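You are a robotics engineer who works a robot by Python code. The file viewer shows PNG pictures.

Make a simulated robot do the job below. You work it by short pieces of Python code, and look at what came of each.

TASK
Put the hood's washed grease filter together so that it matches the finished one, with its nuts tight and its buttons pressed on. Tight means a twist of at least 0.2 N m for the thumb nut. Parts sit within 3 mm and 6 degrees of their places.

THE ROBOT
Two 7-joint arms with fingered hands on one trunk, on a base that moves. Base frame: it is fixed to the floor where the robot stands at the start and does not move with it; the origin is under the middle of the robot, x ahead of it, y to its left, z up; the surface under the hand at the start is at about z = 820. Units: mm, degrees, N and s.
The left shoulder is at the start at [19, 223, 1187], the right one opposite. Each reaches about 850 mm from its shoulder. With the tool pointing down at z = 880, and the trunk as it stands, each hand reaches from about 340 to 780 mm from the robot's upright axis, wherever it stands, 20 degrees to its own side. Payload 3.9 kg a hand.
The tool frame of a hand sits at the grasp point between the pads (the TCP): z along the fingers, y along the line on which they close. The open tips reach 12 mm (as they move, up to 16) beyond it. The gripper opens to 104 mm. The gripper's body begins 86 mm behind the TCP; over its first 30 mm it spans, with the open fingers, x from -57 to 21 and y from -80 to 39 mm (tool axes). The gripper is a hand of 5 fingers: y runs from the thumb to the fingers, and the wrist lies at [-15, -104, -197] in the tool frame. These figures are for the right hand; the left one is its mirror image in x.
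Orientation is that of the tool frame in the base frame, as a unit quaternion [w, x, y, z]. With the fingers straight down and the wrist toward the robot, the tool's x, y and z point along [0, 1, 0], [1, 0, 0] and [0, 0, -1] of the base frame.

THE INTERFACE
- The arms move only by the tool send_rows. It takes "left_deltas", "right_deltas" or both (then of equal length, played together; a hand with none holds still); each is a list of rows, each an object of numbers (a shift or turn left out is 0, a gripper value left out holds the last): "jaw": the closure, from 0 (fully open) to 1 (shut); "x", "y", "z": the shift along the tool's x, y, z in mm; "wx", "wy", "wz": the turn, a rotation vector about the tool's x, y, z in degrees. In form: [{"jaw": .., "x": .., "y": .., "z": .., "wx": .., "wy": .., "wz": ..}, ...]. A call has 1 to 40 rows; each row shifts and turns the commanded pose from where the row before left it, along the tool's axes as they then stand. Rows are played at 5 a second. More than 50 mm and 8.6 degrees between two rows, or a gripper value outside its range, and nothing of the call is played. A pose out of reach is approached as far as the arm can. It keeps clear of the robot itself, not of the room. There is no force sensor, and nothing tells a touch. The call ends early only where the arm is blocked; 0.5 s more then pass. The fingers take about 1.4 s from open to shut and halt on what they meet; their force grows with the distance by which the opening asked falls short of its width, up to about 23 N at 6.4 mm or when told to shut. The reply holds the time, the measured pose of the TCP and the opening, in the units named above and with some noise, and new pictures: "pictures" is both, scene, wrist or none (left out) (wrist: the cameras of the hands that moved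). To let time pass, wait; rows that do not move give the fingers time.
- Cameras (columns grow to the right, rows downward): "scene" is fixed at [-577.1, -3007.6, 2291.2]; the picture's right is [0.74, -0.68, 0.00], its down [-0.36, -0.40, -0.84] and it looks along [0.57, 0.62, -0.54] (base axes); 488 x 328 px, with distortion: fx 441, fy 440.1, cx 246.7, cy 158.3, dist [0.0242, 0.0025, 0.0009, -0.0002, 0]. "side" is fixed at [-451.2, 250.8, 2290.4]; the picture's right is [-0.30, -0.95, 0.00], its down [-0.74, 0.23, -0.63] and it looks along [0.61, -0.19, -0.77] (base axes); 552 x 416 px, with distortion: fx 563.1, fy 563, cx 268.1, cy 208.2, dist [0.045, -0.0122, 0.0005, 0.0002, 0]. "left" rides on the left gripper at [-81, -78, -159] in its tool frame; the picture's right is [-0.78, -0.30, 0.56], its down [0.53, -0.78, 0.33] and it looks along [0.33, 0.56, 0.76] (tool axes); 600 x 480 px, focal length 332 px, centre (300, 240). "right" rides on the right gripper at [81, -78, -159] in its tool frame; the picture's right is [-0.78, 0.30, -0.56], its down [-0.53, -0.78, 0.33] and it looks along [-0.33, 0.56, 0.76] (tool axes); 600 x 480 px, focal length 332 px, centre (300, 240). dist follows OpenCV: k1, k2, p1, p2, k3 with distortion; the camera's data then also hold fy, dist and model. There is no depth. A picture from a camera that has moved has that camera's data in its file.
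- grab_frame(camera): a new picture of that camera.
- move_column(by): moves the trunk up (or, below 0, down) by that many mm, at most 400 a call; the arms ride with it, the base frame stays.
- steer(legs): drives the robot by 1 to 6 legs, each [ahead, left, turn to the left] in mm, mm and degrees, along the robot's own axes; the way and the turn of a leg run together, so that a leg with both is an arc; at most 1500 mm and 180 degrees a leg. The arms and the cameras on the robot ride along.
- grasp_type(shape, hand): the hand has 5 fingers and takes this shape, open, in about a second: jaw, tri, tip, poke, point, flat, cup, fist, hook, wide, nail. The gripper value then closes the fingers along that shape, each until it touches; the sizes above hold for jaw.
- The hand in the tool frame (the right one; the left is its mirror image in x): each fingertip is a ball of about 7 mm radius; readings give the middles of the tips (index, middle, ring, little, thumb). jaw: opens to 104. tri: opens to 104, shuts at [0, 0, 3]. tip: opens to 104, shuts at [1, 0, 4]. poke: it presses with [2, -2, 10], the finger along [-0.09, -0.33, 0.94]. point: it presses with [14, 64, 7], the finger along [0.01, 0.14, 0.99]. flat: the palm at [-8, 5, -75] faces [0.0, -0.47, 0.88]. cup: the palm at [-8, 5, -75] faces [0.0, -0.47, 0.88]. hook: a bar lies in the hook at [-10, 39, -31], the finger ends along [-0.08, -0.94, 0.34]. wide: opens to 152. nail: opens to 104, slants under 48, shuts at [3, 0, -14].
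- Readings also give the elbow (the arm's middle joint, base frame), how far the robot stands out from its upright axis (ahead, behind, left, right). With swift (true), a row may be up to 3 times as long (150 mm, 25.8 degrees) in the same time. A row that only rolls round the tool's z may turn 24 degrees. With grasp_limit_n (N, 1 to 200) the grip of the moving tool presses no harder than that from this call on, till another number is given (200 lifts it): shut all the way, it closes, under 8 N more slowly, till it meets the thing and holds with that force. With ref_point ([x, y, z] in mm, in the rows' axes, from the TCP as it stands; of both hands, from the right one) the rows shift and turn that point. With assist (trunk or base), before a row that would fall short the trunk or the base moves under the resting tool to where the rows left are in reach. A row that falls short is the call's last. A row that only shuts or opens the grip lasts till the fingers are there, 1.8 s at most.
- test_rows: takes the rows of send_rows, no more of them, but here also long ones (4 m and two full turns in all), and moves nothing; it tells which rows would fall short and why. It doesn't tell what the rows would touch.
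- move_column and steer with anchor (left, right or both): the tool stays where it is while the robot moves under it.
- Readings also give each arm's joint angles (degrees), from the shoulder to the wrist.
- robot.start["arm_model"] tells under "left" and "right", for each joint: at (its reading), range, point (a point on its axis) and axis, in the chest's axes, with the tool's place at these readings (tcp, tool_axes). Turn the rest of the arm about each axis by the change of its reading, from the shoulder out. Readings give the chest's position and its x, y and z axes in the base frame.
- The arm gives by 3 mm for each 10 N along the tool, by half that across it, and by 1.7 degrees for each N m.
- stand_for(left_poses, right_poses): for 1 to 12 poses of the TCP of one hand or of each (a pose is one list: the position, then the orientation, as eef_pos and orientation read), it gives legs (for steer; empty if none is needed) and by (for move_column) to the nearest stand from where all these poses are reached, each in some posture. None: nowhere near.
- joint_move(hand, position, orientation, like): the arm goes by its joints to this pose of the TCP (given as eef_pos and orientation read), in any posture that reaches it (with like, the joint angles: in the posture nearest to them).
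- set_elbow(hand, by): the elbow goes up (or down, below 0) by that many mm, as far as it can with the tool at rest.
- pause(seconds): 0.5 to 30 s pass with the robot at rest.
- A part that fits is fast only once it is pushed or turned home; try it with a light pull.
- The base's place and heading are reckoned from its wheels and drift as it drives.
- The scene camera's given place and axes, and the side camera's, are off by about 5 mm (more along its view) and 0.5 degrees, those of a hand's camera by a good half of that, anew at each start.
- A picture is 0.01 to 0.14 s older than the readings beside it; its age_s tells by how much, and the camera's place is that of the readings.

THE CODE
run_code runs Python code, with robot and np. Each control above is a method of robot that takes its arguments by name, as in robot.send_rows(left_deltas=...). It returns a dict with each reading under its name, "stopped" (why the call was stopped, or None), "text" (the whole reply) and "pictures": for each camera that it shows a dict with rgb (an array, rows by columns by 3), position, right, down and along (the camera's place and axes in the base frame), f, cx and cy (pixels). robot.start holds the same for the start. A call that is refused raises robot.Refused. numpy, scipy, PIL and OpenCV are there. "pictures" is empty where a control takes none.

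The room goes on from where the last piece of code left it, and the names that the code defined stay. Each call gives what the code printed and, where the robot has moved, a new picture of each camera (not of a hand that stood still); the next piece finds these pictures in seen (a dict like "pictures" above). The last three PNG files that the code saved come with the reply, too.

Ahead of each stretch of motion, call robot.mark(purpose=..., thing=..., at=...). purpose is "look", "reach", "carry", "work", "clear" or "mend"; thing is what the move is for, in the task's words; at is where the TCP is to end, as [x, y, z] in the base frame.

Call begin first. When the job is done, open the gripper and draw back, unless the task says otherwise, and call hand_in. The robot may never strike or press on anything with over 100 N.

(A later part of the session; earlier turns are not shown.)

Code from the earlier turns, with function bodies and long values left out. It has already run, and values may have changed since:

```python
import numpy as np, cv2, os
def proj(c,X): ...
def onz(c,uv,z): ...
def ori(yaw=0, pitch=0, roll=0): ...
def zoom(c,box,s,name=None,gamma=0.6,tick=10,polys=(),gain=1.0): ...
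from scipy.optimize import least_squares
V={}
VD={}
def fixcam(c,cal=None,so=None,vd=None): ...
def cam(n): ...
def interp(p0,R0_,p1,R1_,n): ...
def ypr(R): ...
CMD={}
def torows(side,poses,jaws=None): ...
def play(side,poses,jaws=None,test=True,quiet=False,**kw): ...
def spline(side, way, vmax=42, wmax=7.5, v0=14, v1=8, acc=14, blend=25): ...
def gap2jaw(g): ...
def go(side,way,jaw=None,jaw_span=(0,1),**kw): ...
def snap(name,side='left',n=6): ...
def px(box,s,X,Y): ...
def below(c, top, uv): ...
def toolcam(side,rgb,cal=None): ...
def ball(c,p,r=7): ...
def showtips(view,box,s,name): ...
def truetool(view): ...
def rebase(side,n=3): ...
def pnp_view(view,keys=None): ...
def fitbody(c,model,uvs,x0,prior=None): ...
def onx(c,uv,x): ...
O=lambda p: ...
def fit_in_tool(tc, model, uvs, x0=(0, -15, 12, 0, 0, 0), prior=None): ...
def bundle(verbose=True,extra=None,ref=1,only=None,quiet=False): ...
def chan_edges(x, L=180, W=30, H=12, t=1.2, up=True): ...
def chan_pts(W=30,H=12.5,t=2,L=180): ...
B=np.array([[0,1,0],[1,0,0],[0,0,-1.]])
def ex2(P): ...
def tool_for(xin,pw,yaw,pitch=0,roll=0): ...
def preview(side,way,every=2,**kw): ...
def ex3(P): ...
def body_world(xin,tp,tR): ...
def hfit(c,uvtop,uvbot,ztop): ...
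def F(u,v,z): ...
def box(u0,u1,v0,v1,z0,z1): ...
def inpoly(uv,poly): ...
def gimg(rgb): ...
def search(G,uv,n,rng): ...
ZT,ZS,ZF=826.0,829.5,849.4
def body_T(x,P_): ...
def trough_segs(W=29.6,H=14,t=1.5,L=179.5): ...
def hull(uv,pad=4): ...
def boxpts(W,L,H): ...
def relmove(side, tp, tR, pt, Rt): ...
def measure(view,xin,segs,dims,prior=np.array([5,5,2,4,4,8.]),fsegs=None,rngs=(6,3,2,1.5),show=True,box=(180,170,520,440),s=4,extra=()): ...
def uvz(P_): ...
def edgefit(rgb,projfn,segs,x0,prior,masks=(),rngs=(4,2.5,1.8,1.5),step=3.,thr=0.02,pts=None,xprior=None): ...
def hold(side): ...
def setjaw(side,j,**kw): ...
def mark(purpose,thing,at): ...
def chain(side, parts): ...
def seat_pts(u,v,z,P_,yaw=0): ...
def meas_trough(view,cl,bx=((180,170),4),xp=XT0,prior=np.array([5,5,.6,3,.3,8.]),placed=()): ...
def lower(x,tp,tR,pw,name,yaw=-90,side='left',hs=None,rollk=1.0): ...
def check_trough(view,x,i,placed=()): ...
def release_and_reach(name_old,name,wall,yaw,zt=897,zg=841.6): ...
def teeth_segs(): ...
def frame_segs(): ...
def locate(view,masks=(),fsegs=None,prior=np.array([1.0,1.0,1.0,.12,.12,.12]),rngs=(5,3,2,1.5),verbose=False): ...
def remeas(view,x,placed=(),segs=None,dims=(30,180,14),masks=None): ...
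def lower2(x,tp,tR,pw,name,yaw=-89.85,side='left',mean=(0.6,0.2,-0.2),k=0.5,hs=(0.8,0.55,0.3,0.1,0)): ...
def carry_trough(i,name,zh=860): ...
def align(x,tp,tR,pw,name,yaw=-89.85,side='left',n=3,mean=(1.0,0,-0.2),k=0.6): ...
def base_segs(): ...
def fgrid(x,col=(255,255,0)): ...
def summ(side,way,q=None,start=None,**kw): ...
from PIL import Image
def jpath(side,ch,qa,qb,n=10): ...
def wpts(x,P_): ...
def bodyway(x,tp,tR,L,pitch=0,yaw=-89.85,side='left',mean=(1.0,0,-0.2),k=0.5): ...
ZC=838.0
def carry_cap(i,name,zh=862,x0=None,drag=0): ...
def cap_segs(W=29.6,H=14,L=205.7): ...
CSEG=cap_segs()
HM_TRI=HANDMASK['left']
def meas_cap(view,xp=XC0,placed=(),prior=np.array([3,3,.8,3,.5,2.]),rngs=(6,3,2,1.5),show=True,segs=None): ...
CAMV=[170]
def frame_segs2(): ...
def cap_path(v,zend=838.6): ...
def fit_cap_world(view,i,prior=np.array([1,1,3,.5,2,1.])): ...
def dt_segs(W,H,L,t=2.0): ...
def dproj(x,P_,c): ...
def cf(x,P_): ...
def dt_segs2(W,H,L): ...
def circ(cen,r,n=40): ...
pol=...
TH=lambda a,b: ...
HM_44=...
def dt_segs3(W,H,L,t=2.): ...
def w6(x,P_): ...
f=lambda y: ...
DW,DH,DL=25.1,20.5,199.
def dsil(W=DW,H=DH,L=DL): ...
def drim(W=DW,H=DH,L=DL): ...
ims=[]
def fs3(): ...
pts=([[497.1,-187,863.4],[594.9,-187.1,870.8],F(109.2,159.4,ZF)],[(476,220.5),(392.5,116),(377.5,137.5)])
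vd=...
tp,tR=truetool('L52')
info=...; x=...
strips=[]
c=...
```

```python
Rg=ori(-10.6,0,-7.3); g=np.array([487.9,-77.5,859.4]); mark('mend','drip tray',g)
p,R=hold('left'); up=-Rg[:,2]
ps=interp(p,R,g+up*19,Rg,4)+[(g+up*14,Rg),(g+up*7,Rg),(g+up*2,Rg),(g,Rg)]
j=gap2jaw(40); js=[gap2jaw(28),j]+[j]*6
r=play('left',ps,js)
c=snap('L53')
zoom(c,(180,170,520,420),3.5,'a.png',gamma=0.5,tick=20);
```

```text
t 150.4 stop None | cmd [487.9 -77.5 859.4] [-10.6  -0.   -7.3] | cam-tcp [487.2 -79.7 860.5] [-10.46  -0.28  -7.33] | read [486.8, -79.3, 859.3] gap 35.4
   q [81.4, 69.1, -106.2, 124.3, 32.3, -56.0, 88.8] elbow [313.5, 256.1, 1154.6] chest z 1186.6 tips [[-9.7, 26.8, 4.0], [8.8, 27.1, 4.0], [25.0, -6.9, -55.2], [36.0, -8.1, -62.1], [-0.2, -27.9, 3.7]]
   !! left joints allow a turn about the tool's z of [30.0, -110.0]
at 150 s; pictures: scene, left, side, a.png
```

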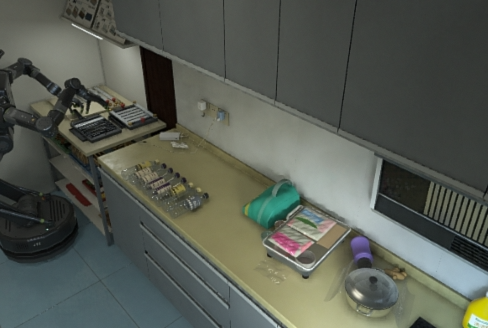

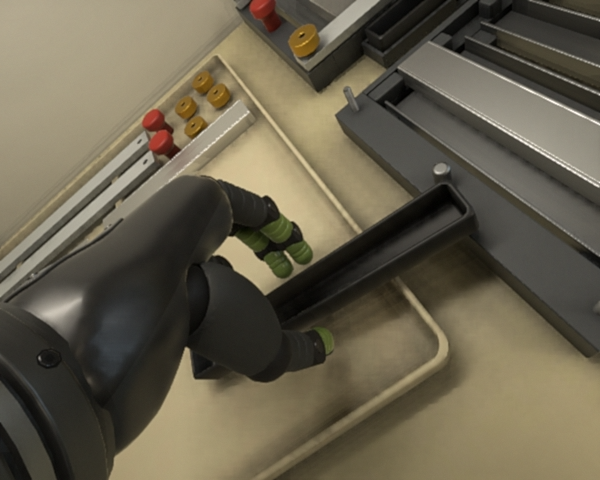

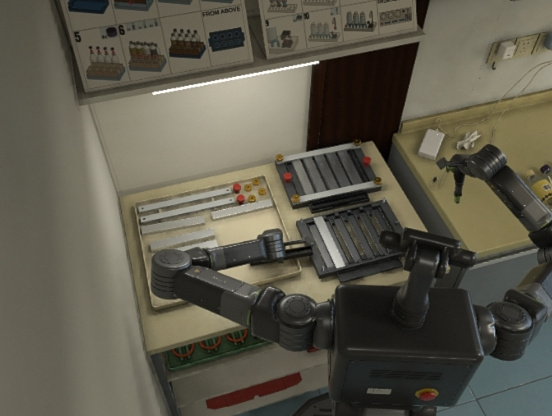

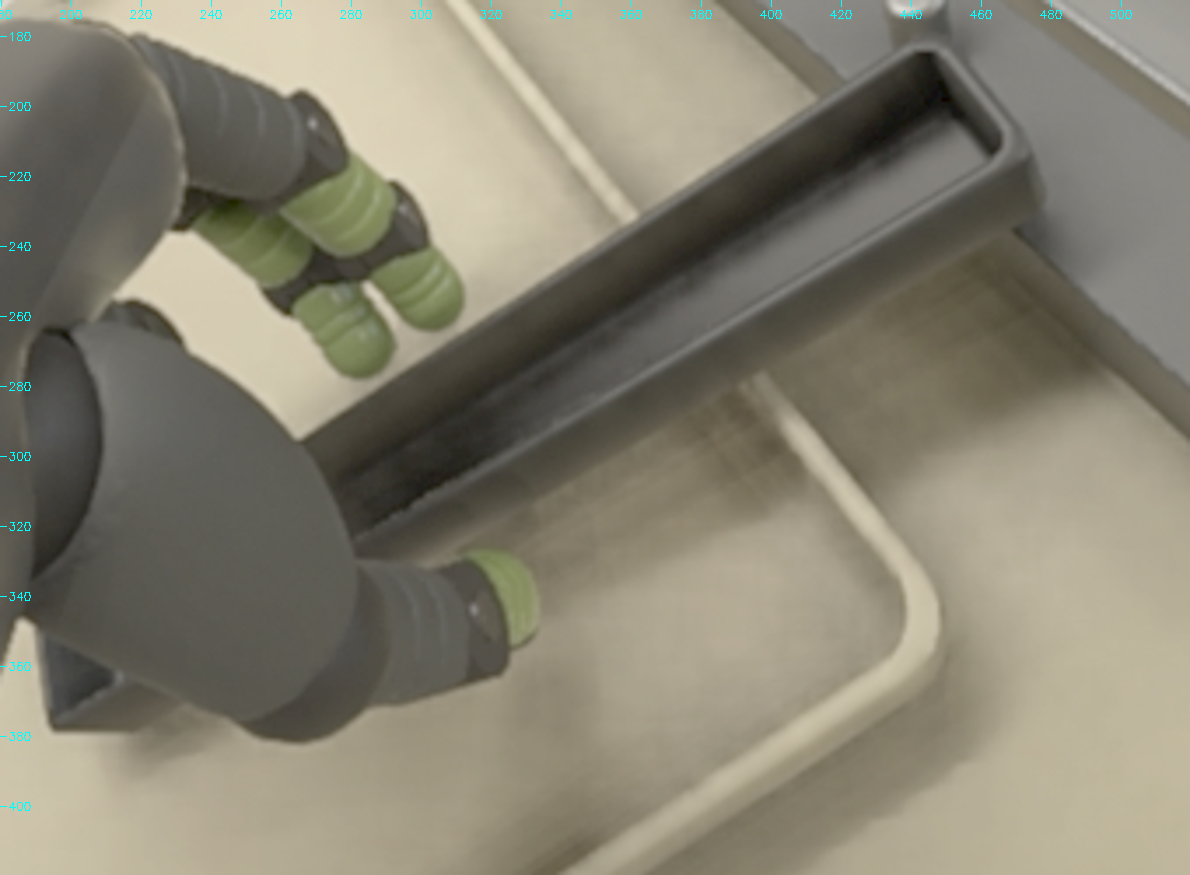

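```python
p,R=hold('left'); g=p+R[:,2]*2; mark('mend','drip tray',g)
r=play('left',[(g,R),(g,R)],[gap2jaw(36),1.0],grasp_limit_n=15)
c=snap('L54')
a=zoom(cam('L46'),(170,170,500,390),3,None,gamma=0.5,tick=20); b=zoom(c,(170,170,500,390),3,None,gamma=0.5,tick=20)
Image.fromarray(np.vstack([a,b])).save('a.png')
```

```text
t 151.7 stop None | cmd [487.9 -77.7 857.4] [-10.6  -0.   -7.3] | cam-tcp [486.1 -79.1 857. ] [-10.46  -0.27  -7.34] | read [486.9, -79.4, 856.3] gap 21.2
   q [81.1, 69.0, -106.2, 124.1, 31.8, -55.9, 89.0] elbow [317.3, 256.2, 1157.8] chest z 1186.6 tips [[-8.5, 18.9, 3.9], [9.1, 18.2, 4.0], [25.2, -6.2, -57.6], [36.4, -7.4, -63.9], [0.9, -17.7, 2.6]]
   !! left joints allow a turn about the tool's z of [30.0, -110.0]
at 152 s; pictures: scene, left, side, a.png
```

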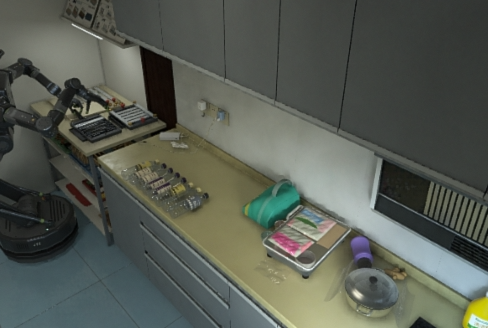

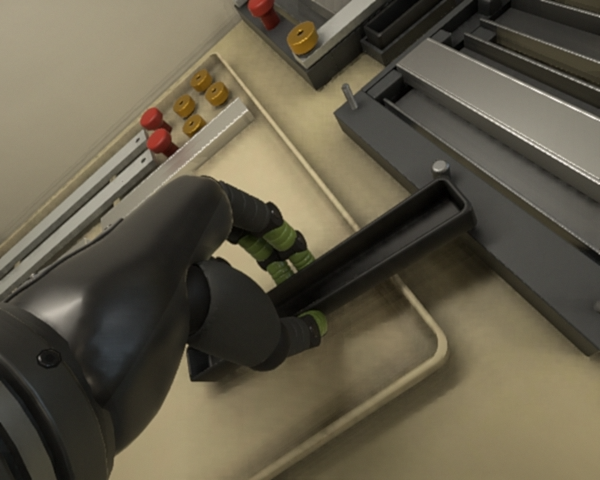

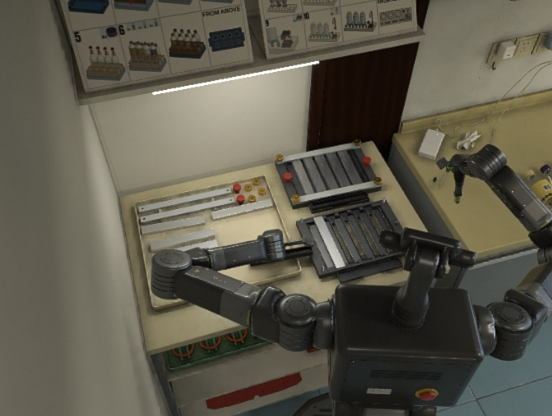

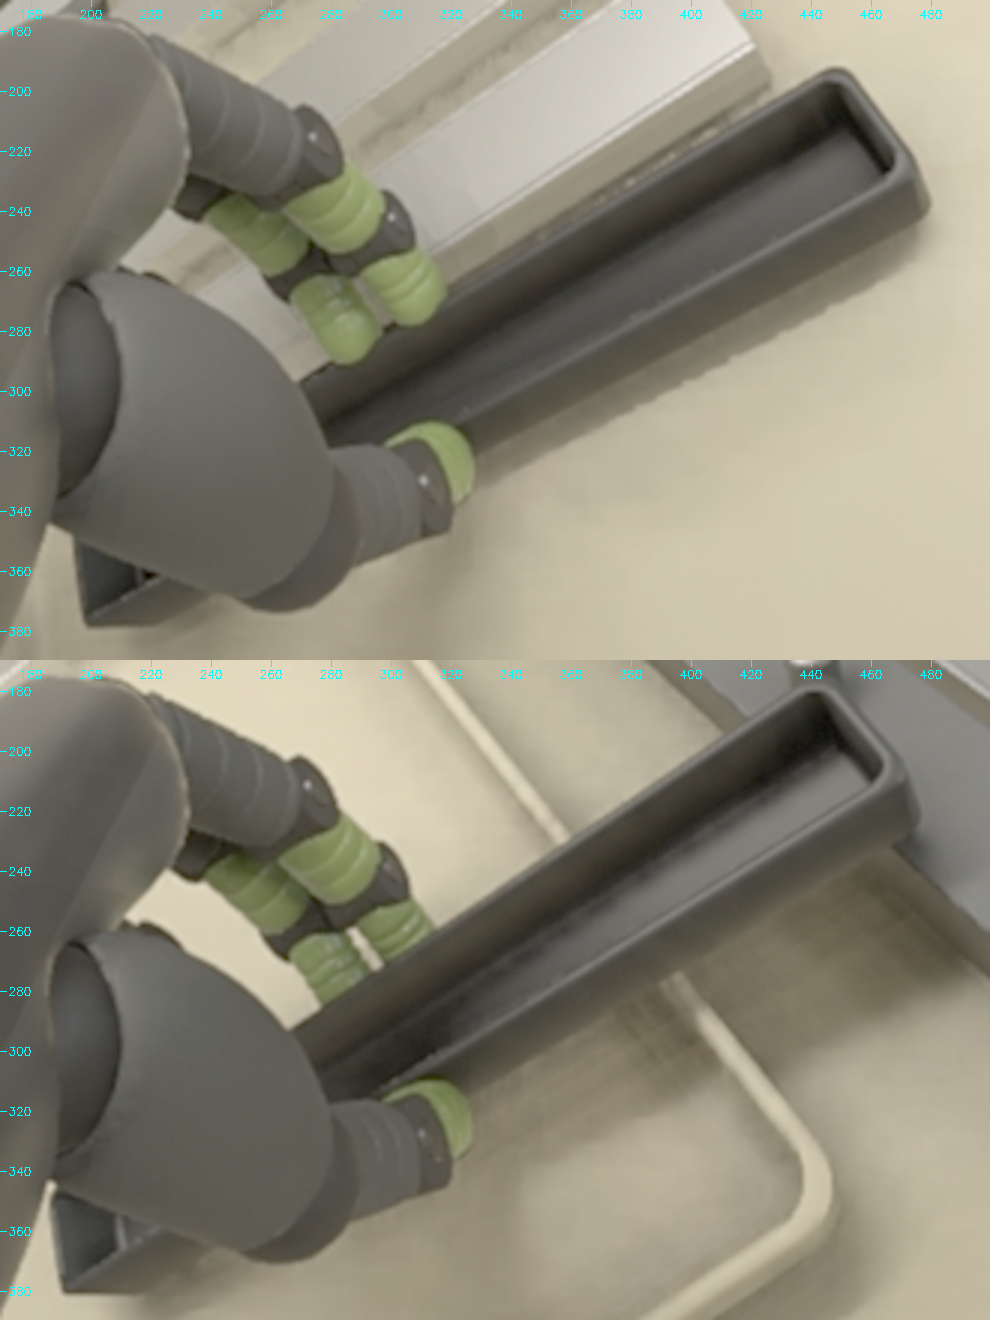

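```python
p,R=hold('left'); hD=np.array([369.8,-330.0,878.]); Rh=ori(0,0,-7.6); mark('carry','drip tray',hD)
way=[(np.r_[p[:2]+[-2,3],917],R),(np.array([372,-310,917.]),Rh),(hD+[0,0,20],Rh),(hD,Rh)]
summ('left',way)
r=go('left',way,v0=6,v1=5,acc=8,vmax=38,blend=20)
c=snap('L55')
zoom(c,(150,100,600,440),2.7,'a.png',gamma=0.45,tick=20);
```

```text
rows 11 max y 263.0 end [ 407.  -25. 1116.] clear wall,table,chest [ 47. 150.  95.] jm 12.0 err 0.0 [  80.   15. -101.  115.   39.  -97.  125.]
t 155.8 stop None | cmd [ 369.8 -330.   878. ] [ 0.   0.  -7.6] | cam-tcp [ 368.9 -331.2  877.6] [-0.25 -0.07 -7.73] | read [369.0, -330.4, 876.4] gap 19.9
   q [79.0, 15.6, -99.9, 115.9, 37.9, -98.0, 123.8] elbow [407.9, -23.7, 1111.8] chest z 1186.2 tips [[-8.5, 17.6, 4.3], [8.4, 18.1, 4.8], [25.5, -3.5, -66.0], [36.7, -5.1, -70.9], [0.5, -16.4, 2.8]]
   !! left joints allow a turn about the tool's z of [100.0, -60.0]
at 156 s; pictures: scene, left, side, a.png
```

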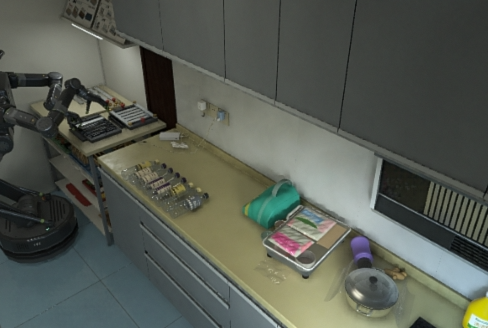

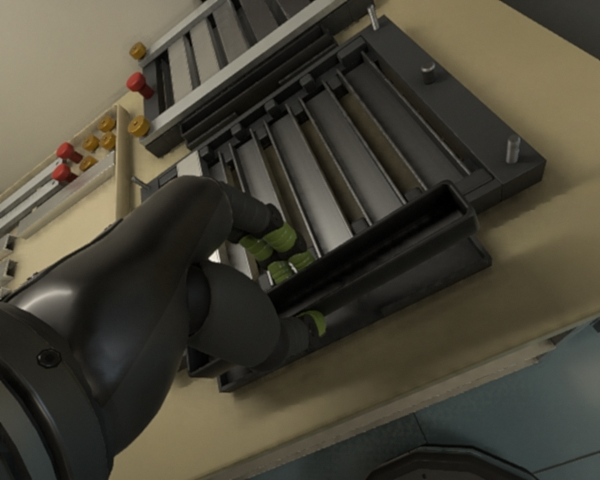

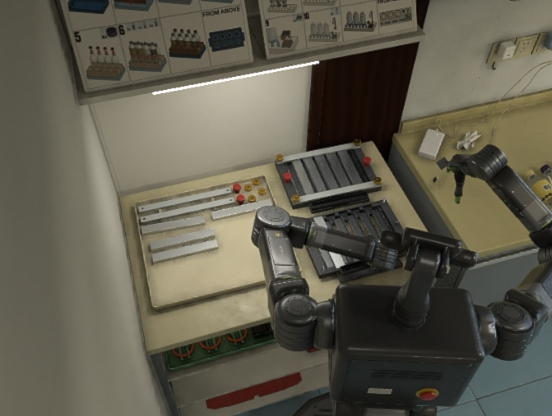

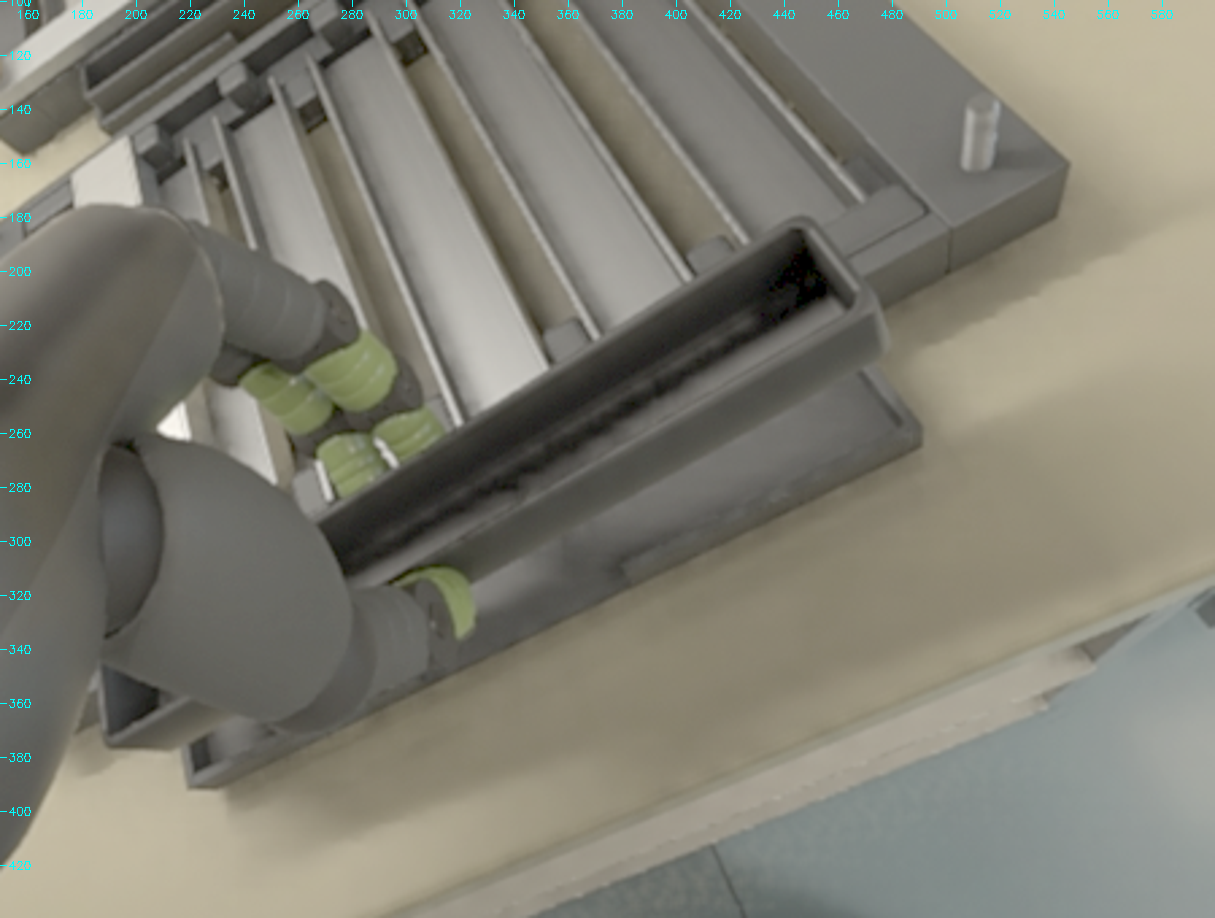

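```python
c=cam('L55')
HOLD=[([353,-231,838.3],[353,-301,838.3]),([353,-365,838.3],[353,-435,838.3]),([355,-436.8,838.3],[372,-436.8,838.3]),([355,-229.6,838.3],[366,-229.6,838.3])]
fs4=lambda:[(F(-106,-159.3,ZF),F(106,-159.3,ZF)),(F(-109.1,-157,ZF),F(-109.1,-112,ZF)),(F(109.2,-150,ZF),F(109.2,130,ZF)),(F(-88,-131.8,ZF),F(88,-131.8,ZF))]
pol=[(np.array(s_,float),(0,255,0)) for s_ in HOLD+fs4()]+[(np.array([p_]),(255,0,0)) for p_ in ([399.4,-478.3,870.8],[593.8,-478.1,870.8],[496.6,-477.9,863.4],[594.9,-187.1,870.8])]
zoom(c,(340,0,560,290),4,'a.png',gamma=0.45,tick=20,polys=pol)
zoom(c,(175,325,265,400),10,'b.png',gamma=0.45,tick=10,polys=pol)
zoom(c,(420,170,500,275),9,'c.png',gamma=0.45,tick=10);
```

```text
at 156 s; pictures: a.png, b.png, c.png
```

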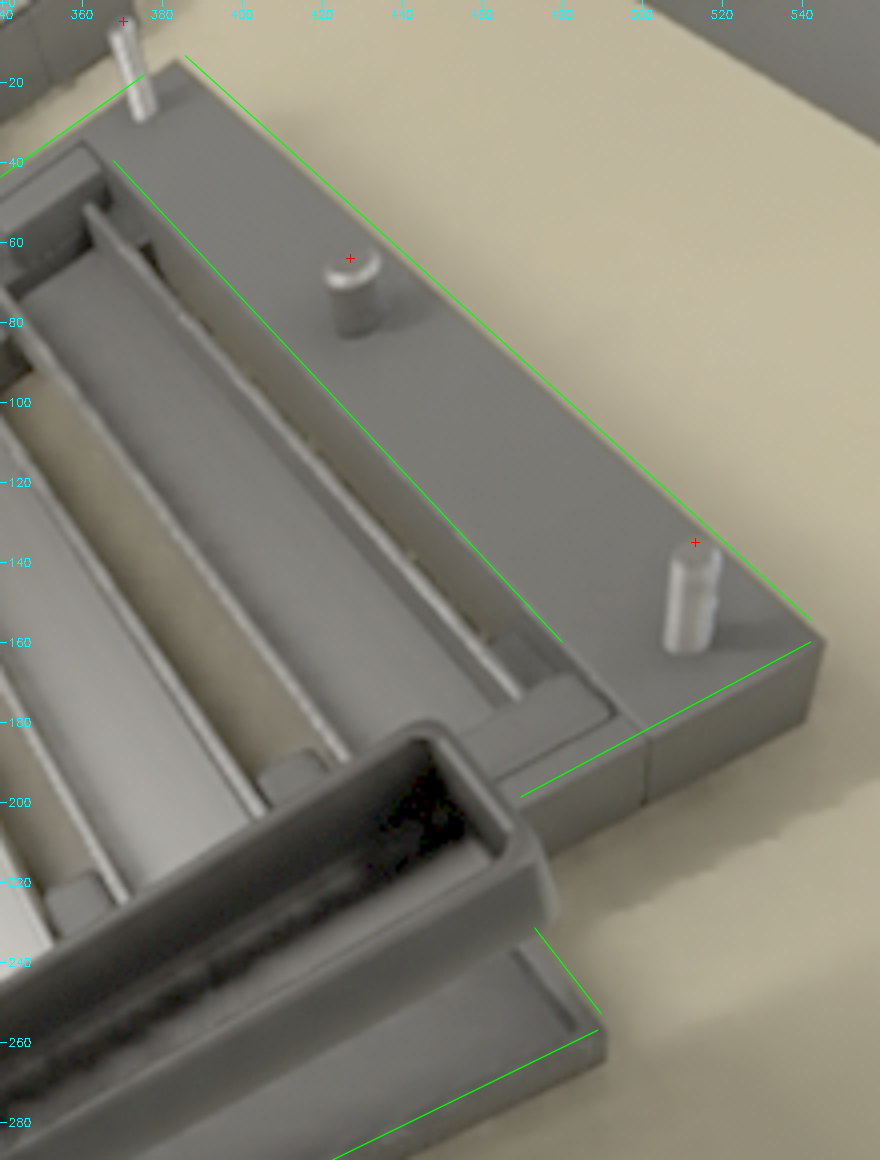

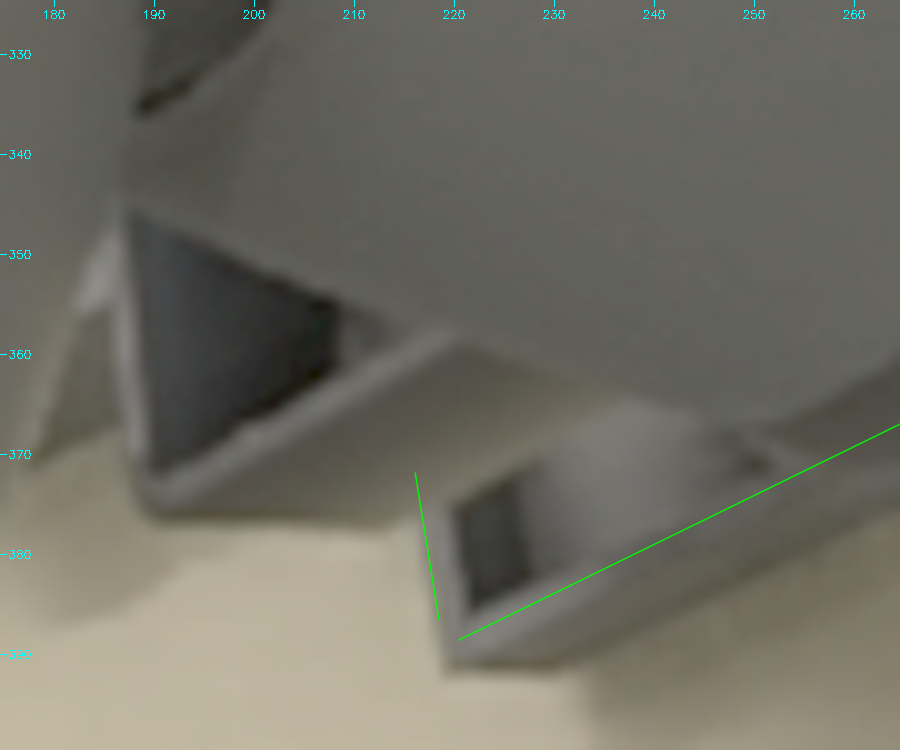

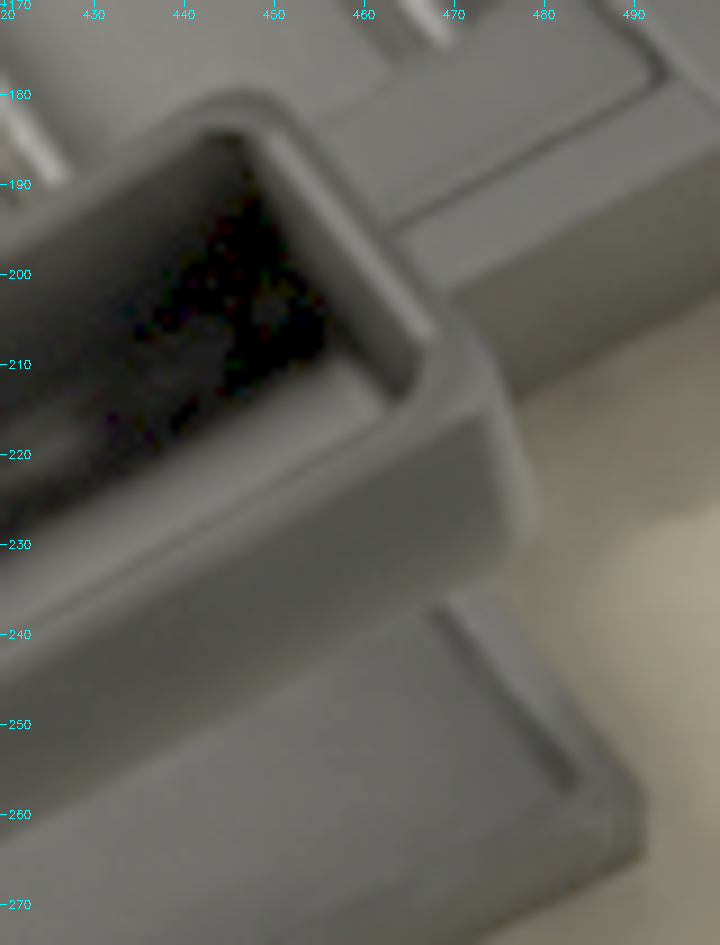

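```python
def pfit(view,P3,UV,w=None,prior=np.array([1.5,1.5,1.5,.35,.35,.35])):
    P3=np.array(P3,float); UV=np.array(UV,float); w=np.ones(len(P3)) if w is None else np.array(w)
    f=lambda x:np.r_[((proj(fixcam(V[view],vd=x),P3)-UV)*w[:,None]).ravel()/0.5,x/prior]
    s=least_squares(f,np.zeros(6)); VD[view]=s.x; tp,tR=truetool(view)
    print('cam',s.x.round(2),(proj(cam(view),P3)-UV).round(1).tolist(),'\n tool',tp.round(1),ypr(tR).round(2),'cmd-true',(CMD[V[view]['hand']][0]-tp).round(1)); return tp,tR
tp,tR=pfit('L55',[[399.4,-478.3,870.8],[496.6,-477.9,863.4],[593.8,-478.1,870.8],F(-109.1,-159.3,ZF),F(109.2,-159.3,ZF),[353,-229.6,838.3],[353,-436.8,838.3],[594.9,-187.1,870.8]][:7],
   [(513.5,137.5),(427.5,66),(370,6),(545.8,159.5),(383.5,14.3),(219.3,391),(490.8,257.5)],w=[1,1,1,1,1,.6,.6])
c=cam('L55'); print('holder corners',onz(c,(219.3,391),838.3).round(1),onz(c,(490.8,257.5),838.3).round(1),'inner',onz(c,(221.7,386),838.3).round(1),onz(c,(484,256),838.3).round(1))
tc=toolcam('left',V['L55']['rgb'])
for W_,H_,L_ in ((25.5,20.5,199.5),(26,20,200),(25,20,198)):
    M=[[W_/2,-L_/2,H_],[-W_/2,-L_/2,H_],[-W_/2,-L_/2,0],[-W_/2,L_/2,H_],[-W_/2,L_/2,0],[3,L_/2,H_]]
    x,res=fit_in_tool(tc,M,np.array([(446.5,177.3),(474.7,213.5),(479.5,229.5),(188.6,377.3),(214.5,378.3),(186.5,354)]),x0=np.array([0,0,17,0,0,0.]),prior=np.array([4,1,2,3,.7,3.])); pw,a=body_world(x,tp,tR)
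    print(x.round(2),res,'world',pw.round(1),a.round(2),'low end',(body_T(x,[[0,L_/2,0]])@tR.T+tp).round(1),'high end',(body_T(x,[[0,-L_/2,0]])@tR.T+tp).round(1))
    if W_==25.5: xd=x.copy()
```

```text
cam [-0.71 -0.91 -0.1  -0.06 -0.14 -0.04] [[-0.3, -0.3], [-0.7, -0.1], [0.2, 0.5], [0.0, 0.4], [0.5, -0.6], [-0.2, 0.0], [1.2, -0.2]] 
 tool [ 369.9 -331.5  878.2] [-0.36 -0.05 -7.83] cmd-true [-0.1  1.5 -0.2]
holder corners [ 352.9 -229.8  838.3] [ 353.2 -436.2  838.3] inner [ 355.5 -232.6  838.3] [ 355.9 -433.7  838.3]
[ 0.12  1.43 15.77  0.29  0.53  0.4 ] [-0.6 -0.  -0.1  0.1  0.8 -0.1  1.1 -0.  -2.  -0.3  0.8  0.5] world [ 371.3 -333.6  862.6] [-0.8   0.19 -7.3 ] low end [[ 372.6 -234.6  849.9]] high end [[ 370.  -432.5  875.3]]
[ 0.31  1.78 16.03  0.56  0.64  0.36] [-0.8 -0.2  0.1  0.3  0.8 -0.2  1.2  0.  -2.4 -0.2  1.   0.3] world [ 371.6 -333.4  862.3] [-0.79  0.46 -7.2 ] low end [[ 372.9 -234.2  849.8]] high end [[ 370.4 -432.6  874.8]]
[-0.47  0.55 13.84  0.31  0.3   0.5 ] [-0.4  0.2 -0.2  0.1  0.7 -0.4  1.1 -0.1 -2.2 -0.4  0.9  0.6] world [ 370.4 -333.9  864.6] [-0.9   0.2  -7.54] low end [[ 371.9 -235.7  851.6]] high end [[ 368.9 -432.   877.6]]
at 156 s; pictures: none, as the robot has not moved
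```

```python
def endway(x,tp,tR,L,endpt,yaw,k=0.3,mean=(0.6,1.2,0.2)):
    out=[]
    for X,Y,Z,roll in L:
        Rb=ori(yaw,0,roll); pw=np.array([X,Y,Z])-(np.array(endpt,float)@B)@Rb.T
        pt,Rt=tool_for(x,pw,yaw,0,roll); p,R=relmove('left',tp,tR,pt,Rt); out.append((p+k*(np.array(mean)-(CMD['left'][0]-tp)),R))
    return out
ps=endway(xd,tp,tR,[(370.5,-236,847,-8.5),(369.5,-237,843,-9.8),(369.4,-237.3,838,-10.2),(369.4,-237,833.5,-10.2),(369.4,-235.3,831.8,-10.2),(369.4,-233.9,831,-10.2),(369.4,-233.6,830.3,-10.2)],[0,99.7,0],-0.1)
for p,R in ps: print(p.round(1),ypr(R).round(1))
mark('carry','drip tray',ps[-1][0])
r=play('left',ps)
c=snap('L56')
a=zoom(c,(150,100,600,440),2.7,'a.png',gamma=0.45,tick=20)
zoom(c,(175,325,265,400),10,'b.png',gamma=0.45,tick=10);
```

```text
[ 369.  -330.8  877.2] [ 0.7 -0.2 -8.8]
[ 368.  -331.1  875.4] [  0.7  -0.2 -10.1]
[ 367.9 -331.2  871.1] [  0.7  -0.1 -10.5]
[ 367.9 -330.9  866.6] [  0.7  -0.1 -10.5]
[ 367.9 -329.2  864.9] [  0.7  -0.1 -10.5]
[ 367.9 -327.8  864.1] [  0.7  -0.1 -10.5]
[ 367.9 -327.5  863.4] [  0.7  -0.1 -10.5]
t 157.8 stop None | cmd [ 367.9 -327.5  863.4] [  0.7  -0.1 -10.5] | cam-tcp [ 366.4 -329.7  862. ] [  0.61  -0.23 -10.37] | read [367.2, -327.6, 861.7] gap 19.2
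   q [76.9, 16.8, -101.9, 116.7, 33.6, -96.0, 127.0] elbow [405.2, -14.6, 1098.9] chest z 1186.6 tips [[-8.9, 17.9, 3.9], [8.4, 18.1, 4.8], [25.5, -3.5, -66.0], [36.7, -5.1, -70.9], [-0.3, -17.4, 2.5]]
   !! left joints allow a turn about the tool's z of [270.0, -60.0]
at 158 s; pictures: scene, left, side, a.png, b.png
```

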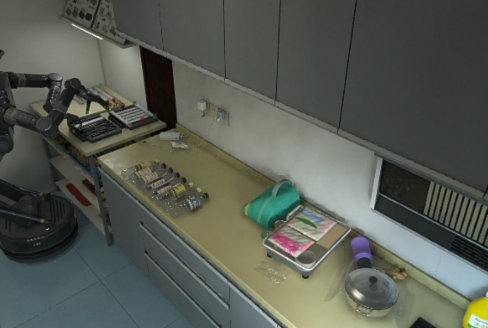

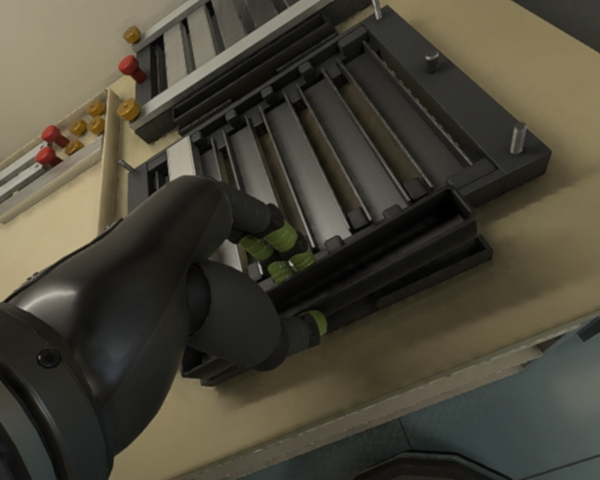

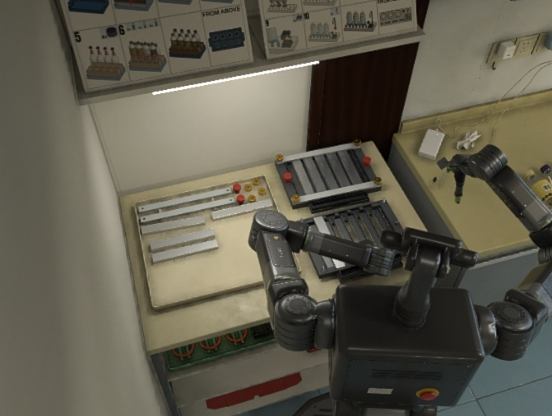

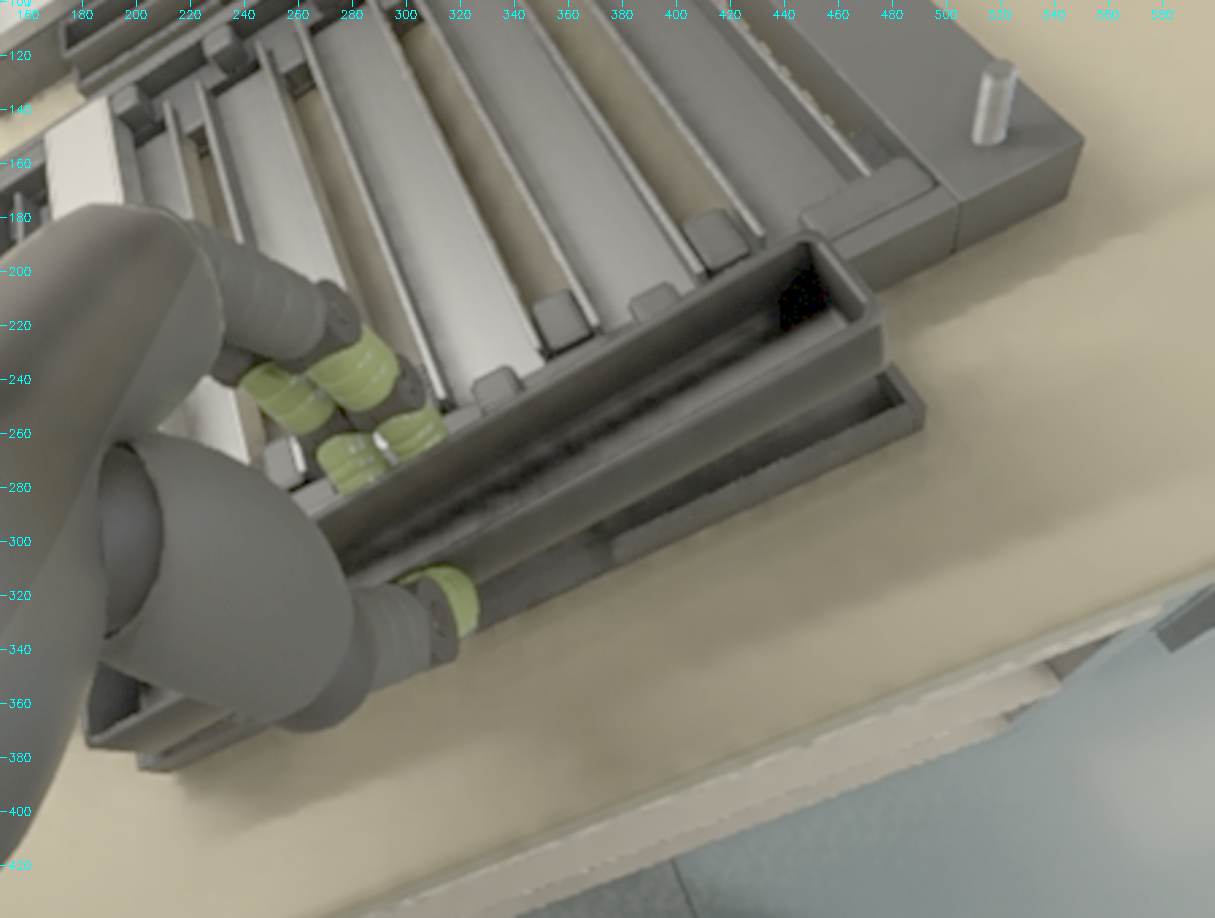

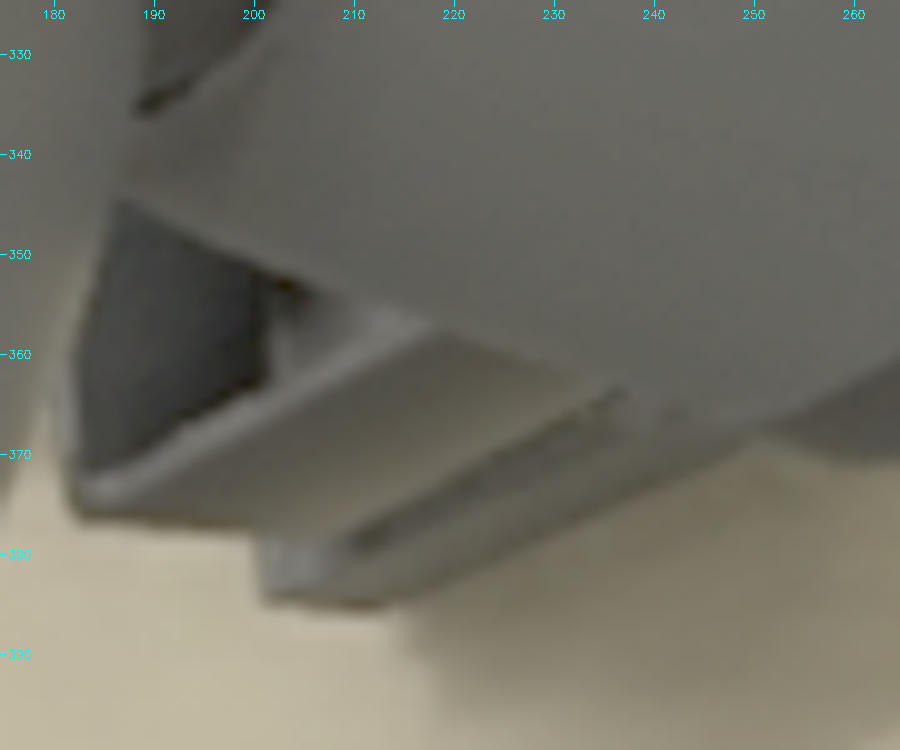

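```python
c=cam('L56')
zoom(c,(360,0,560,200),5,'a.png',gamma=0.45,tick=20)
zoom(c,(420,170,500,275),9,'c.png',gamma=0.45,tick=10);
```

```text
at 158 s; pictures: a.png, c.png
```

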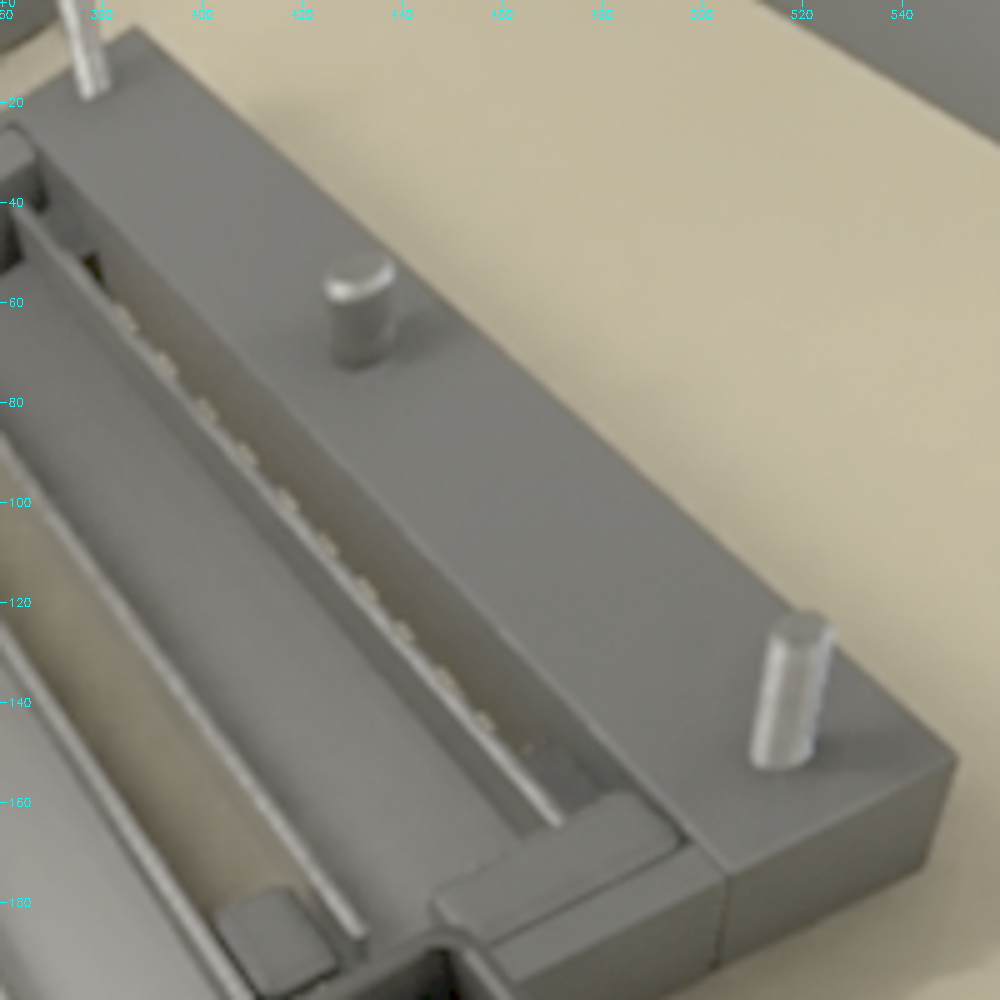

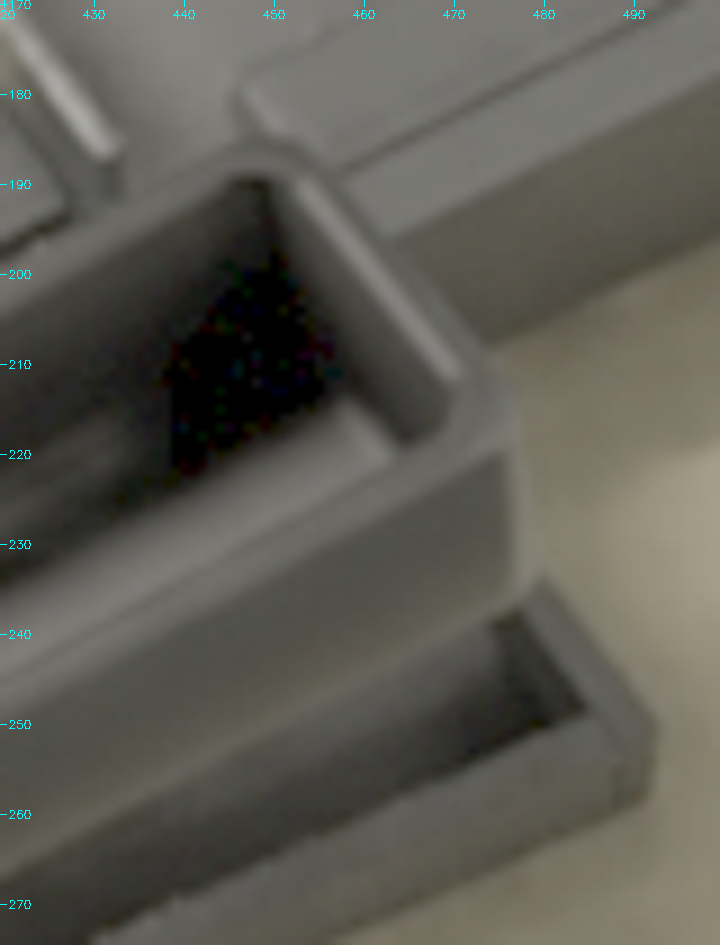

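```python
tp,tR=pfit('L56',[[399.4,-478.3,870.8],[496.6,-477.9,863.4],F(-109.1,-159.3,ZF),F(109.2,-159.3,ZF),[353,-229.8,838.3],[353.1,-436.3,838.3]],
   [(520.3,125),(431.5,54),(551.3,150.8),(386.5,5),(200.8,385.3),(492.8,250.3)],w=[1,1,1,1,1,1])
c=cam('L56'); tc=toolcam('left',V['L56']['rgb'])
for W_,H_,L_ in ((25.5,20.5,199.5),(25,20,198),(26,20,200)):
    M=[[W_/2,-L_/2,H_],[-W_/2,-L_/2,H_],[-W_/2,-L_/2,0],[-W_/2,L_/2,H_],[-W_/2,L_/2,0]]
    x,res=fit_in_tool(tc,M,np.array([(449.5,182.7),(477,218),(479,234.5),(181.3,377),(206.5,379)]),x0=np.array([0,0,16,0,-3,0.]),prior=np.array([4,1,2,3,3,3.])); pw,a=body_world(x,tp,tR)
    print(x.round(2),res,'world',pw.round(1),a.round(2),'low end',(body_T(x,[[0,L_/2,0]])@tR.T+tp).round(1),'high end',(body_T(x,[[0,-L_/2,0]])@tR.T+tp).round(1))
    if W_==25.5: xd2=x.copy()
for z in (836,838.3,840): print(z,'LN bottom corner',onz(c,(206.5,379),z).round(1),'near bottom edge pt',onz(c,(225,369.3),z+3).round(1))
```

```text
cam [-1.51 -0.39  0.56 -0.32 -0.13 -0.01] [[-0.3, -0.2], [-0.9, 0.4], [0.5, 0.1], [0.6, -0.4], [0.1, -0.1], [0.0, 0.0]] 
 tool [ 368.3 -329.3  862.5] [  0.41  -0.44 -10.56] cmd-true [-0.4  1.8  0.9]
[ 0.9   1.33 15.93  0.6   4.42  0.14] [-0.7  0.  -0.   0.1  0.9 -0.   1.3  0.2 -1.4 -0.2] world [ 369.8 -331.3  846.7] [ 0.19  0.13 -6.14] low end [[ 369.4 -232.1  836. ]] high end [[ 370.1 -430.5  857.3]]
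[ 0.32  0.41 14.    0.66  4.09  0.25] [-0.6  0.3 -0.2  0.1  0.9 -0.3  1.4  0.2 -1.6 -0.2] world [ 368.8 -331.5  848.7] [ 0.07  0.17 -6.47] low end [[ 368.7 -233.1  837.5]] high end [[ 369.  -429.9  859.8]]
[ 1.04  1.69 16.32  1.1   4.54  0.08] [-0.9 -0.1  0.1  0.2  1.  -0.1  1.6  0.1 -1.8 -0. ] world [ 370.1 -331.2  846.2] [ 0.18  0.63 -6.02] low end [[ 369.7 -231.8  835.8]] high end [[ 370.6 -430.7  856.7]]
836 LN bottom corner [ 356.1 -233.3  836. ] near bottom edge pt [ 355.8 -251.1  839. ]
838.3 LN bottom corner [ 355.3 -235.   838.3] near bottom edge pt [ 355.  -252.5  841.3]
840 LN bottom corner [ 354.7 -236.2  840. ] near bottom edge pt [ 354.3 -253.6  843. ]
at 158 s; pictures: none, as the robot has not moved
```

```python
xq=np.array([0.32,0.41,14.,0.66,4.09,0.25])
ps=endway(xq,tp,tR,[(369.3,-234,839.2,-6.5),(370.1,-235.3,839,-6.6),(370.1,-236,836,-8.3),(370.1,-236,832.6,-10),(370.1,-234.3,831.4,-10.3),(370.1,-232.6,830.6,-10.3)],[0,99,0],0.0,k=0)
for p,R in ps: print(p.round(1),ypr(R).round(1))
mark('mend','drip tray',ps[-1][0])
r=play('left',ps)
c=snap('L57')
a=zoom(c,(150,100,600,440),2.7,'a.png',gamma=0.45,tick=20)
zoom(c,(170,325,260,400),10,'b.png',gamma=0.45,tick=10);
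```

```text
[ 368.3 -328.4  865.1] [  0.6  -0.3 -10.5]
[ 369.1 -329.6  865.1] [  0.6  -0.3 -10.6]
[ 369.1 -329.5  864.9] [  0.6  -0.3 -12.3]
[ 369.1 -328.6  864.3] [  0.7  -0.3 -14. ]
[ 369.1 -326.8  863.6] [  0.7  -0.3 -14.3]
[ 369.1 -325.1  862.8] [  0.7  -0.3 -14.3]
t 159.4 stop None | cmd [ 369.1 -325.1  862.8] [  0.7  -0.3 -14.3] | cam-tcp [ 368.9 -326.3  863.1] [  0.6   -0.39 -14.35] | read [369.0, -325.2, 861.0] gap 19.3
   q [75.7, 19.5, -102.0, 118.9, 29.8, -93.6, 128.9] elbow [405.4, -1.3, 1093.5] chest z 1186.6 tips [[-8.9, 17.9, 3.9], [8.4, 18.1, 4.8], [25.5, -3.5, -66.0], [36.7, -5.1, -70.9], [-0.3, -17.4, 2.5]]
   !! left joints allow a turn about the tool's z of [320.0, -60.0]
at 159 s; pictures: scene, left, side, a.png, b.png
```

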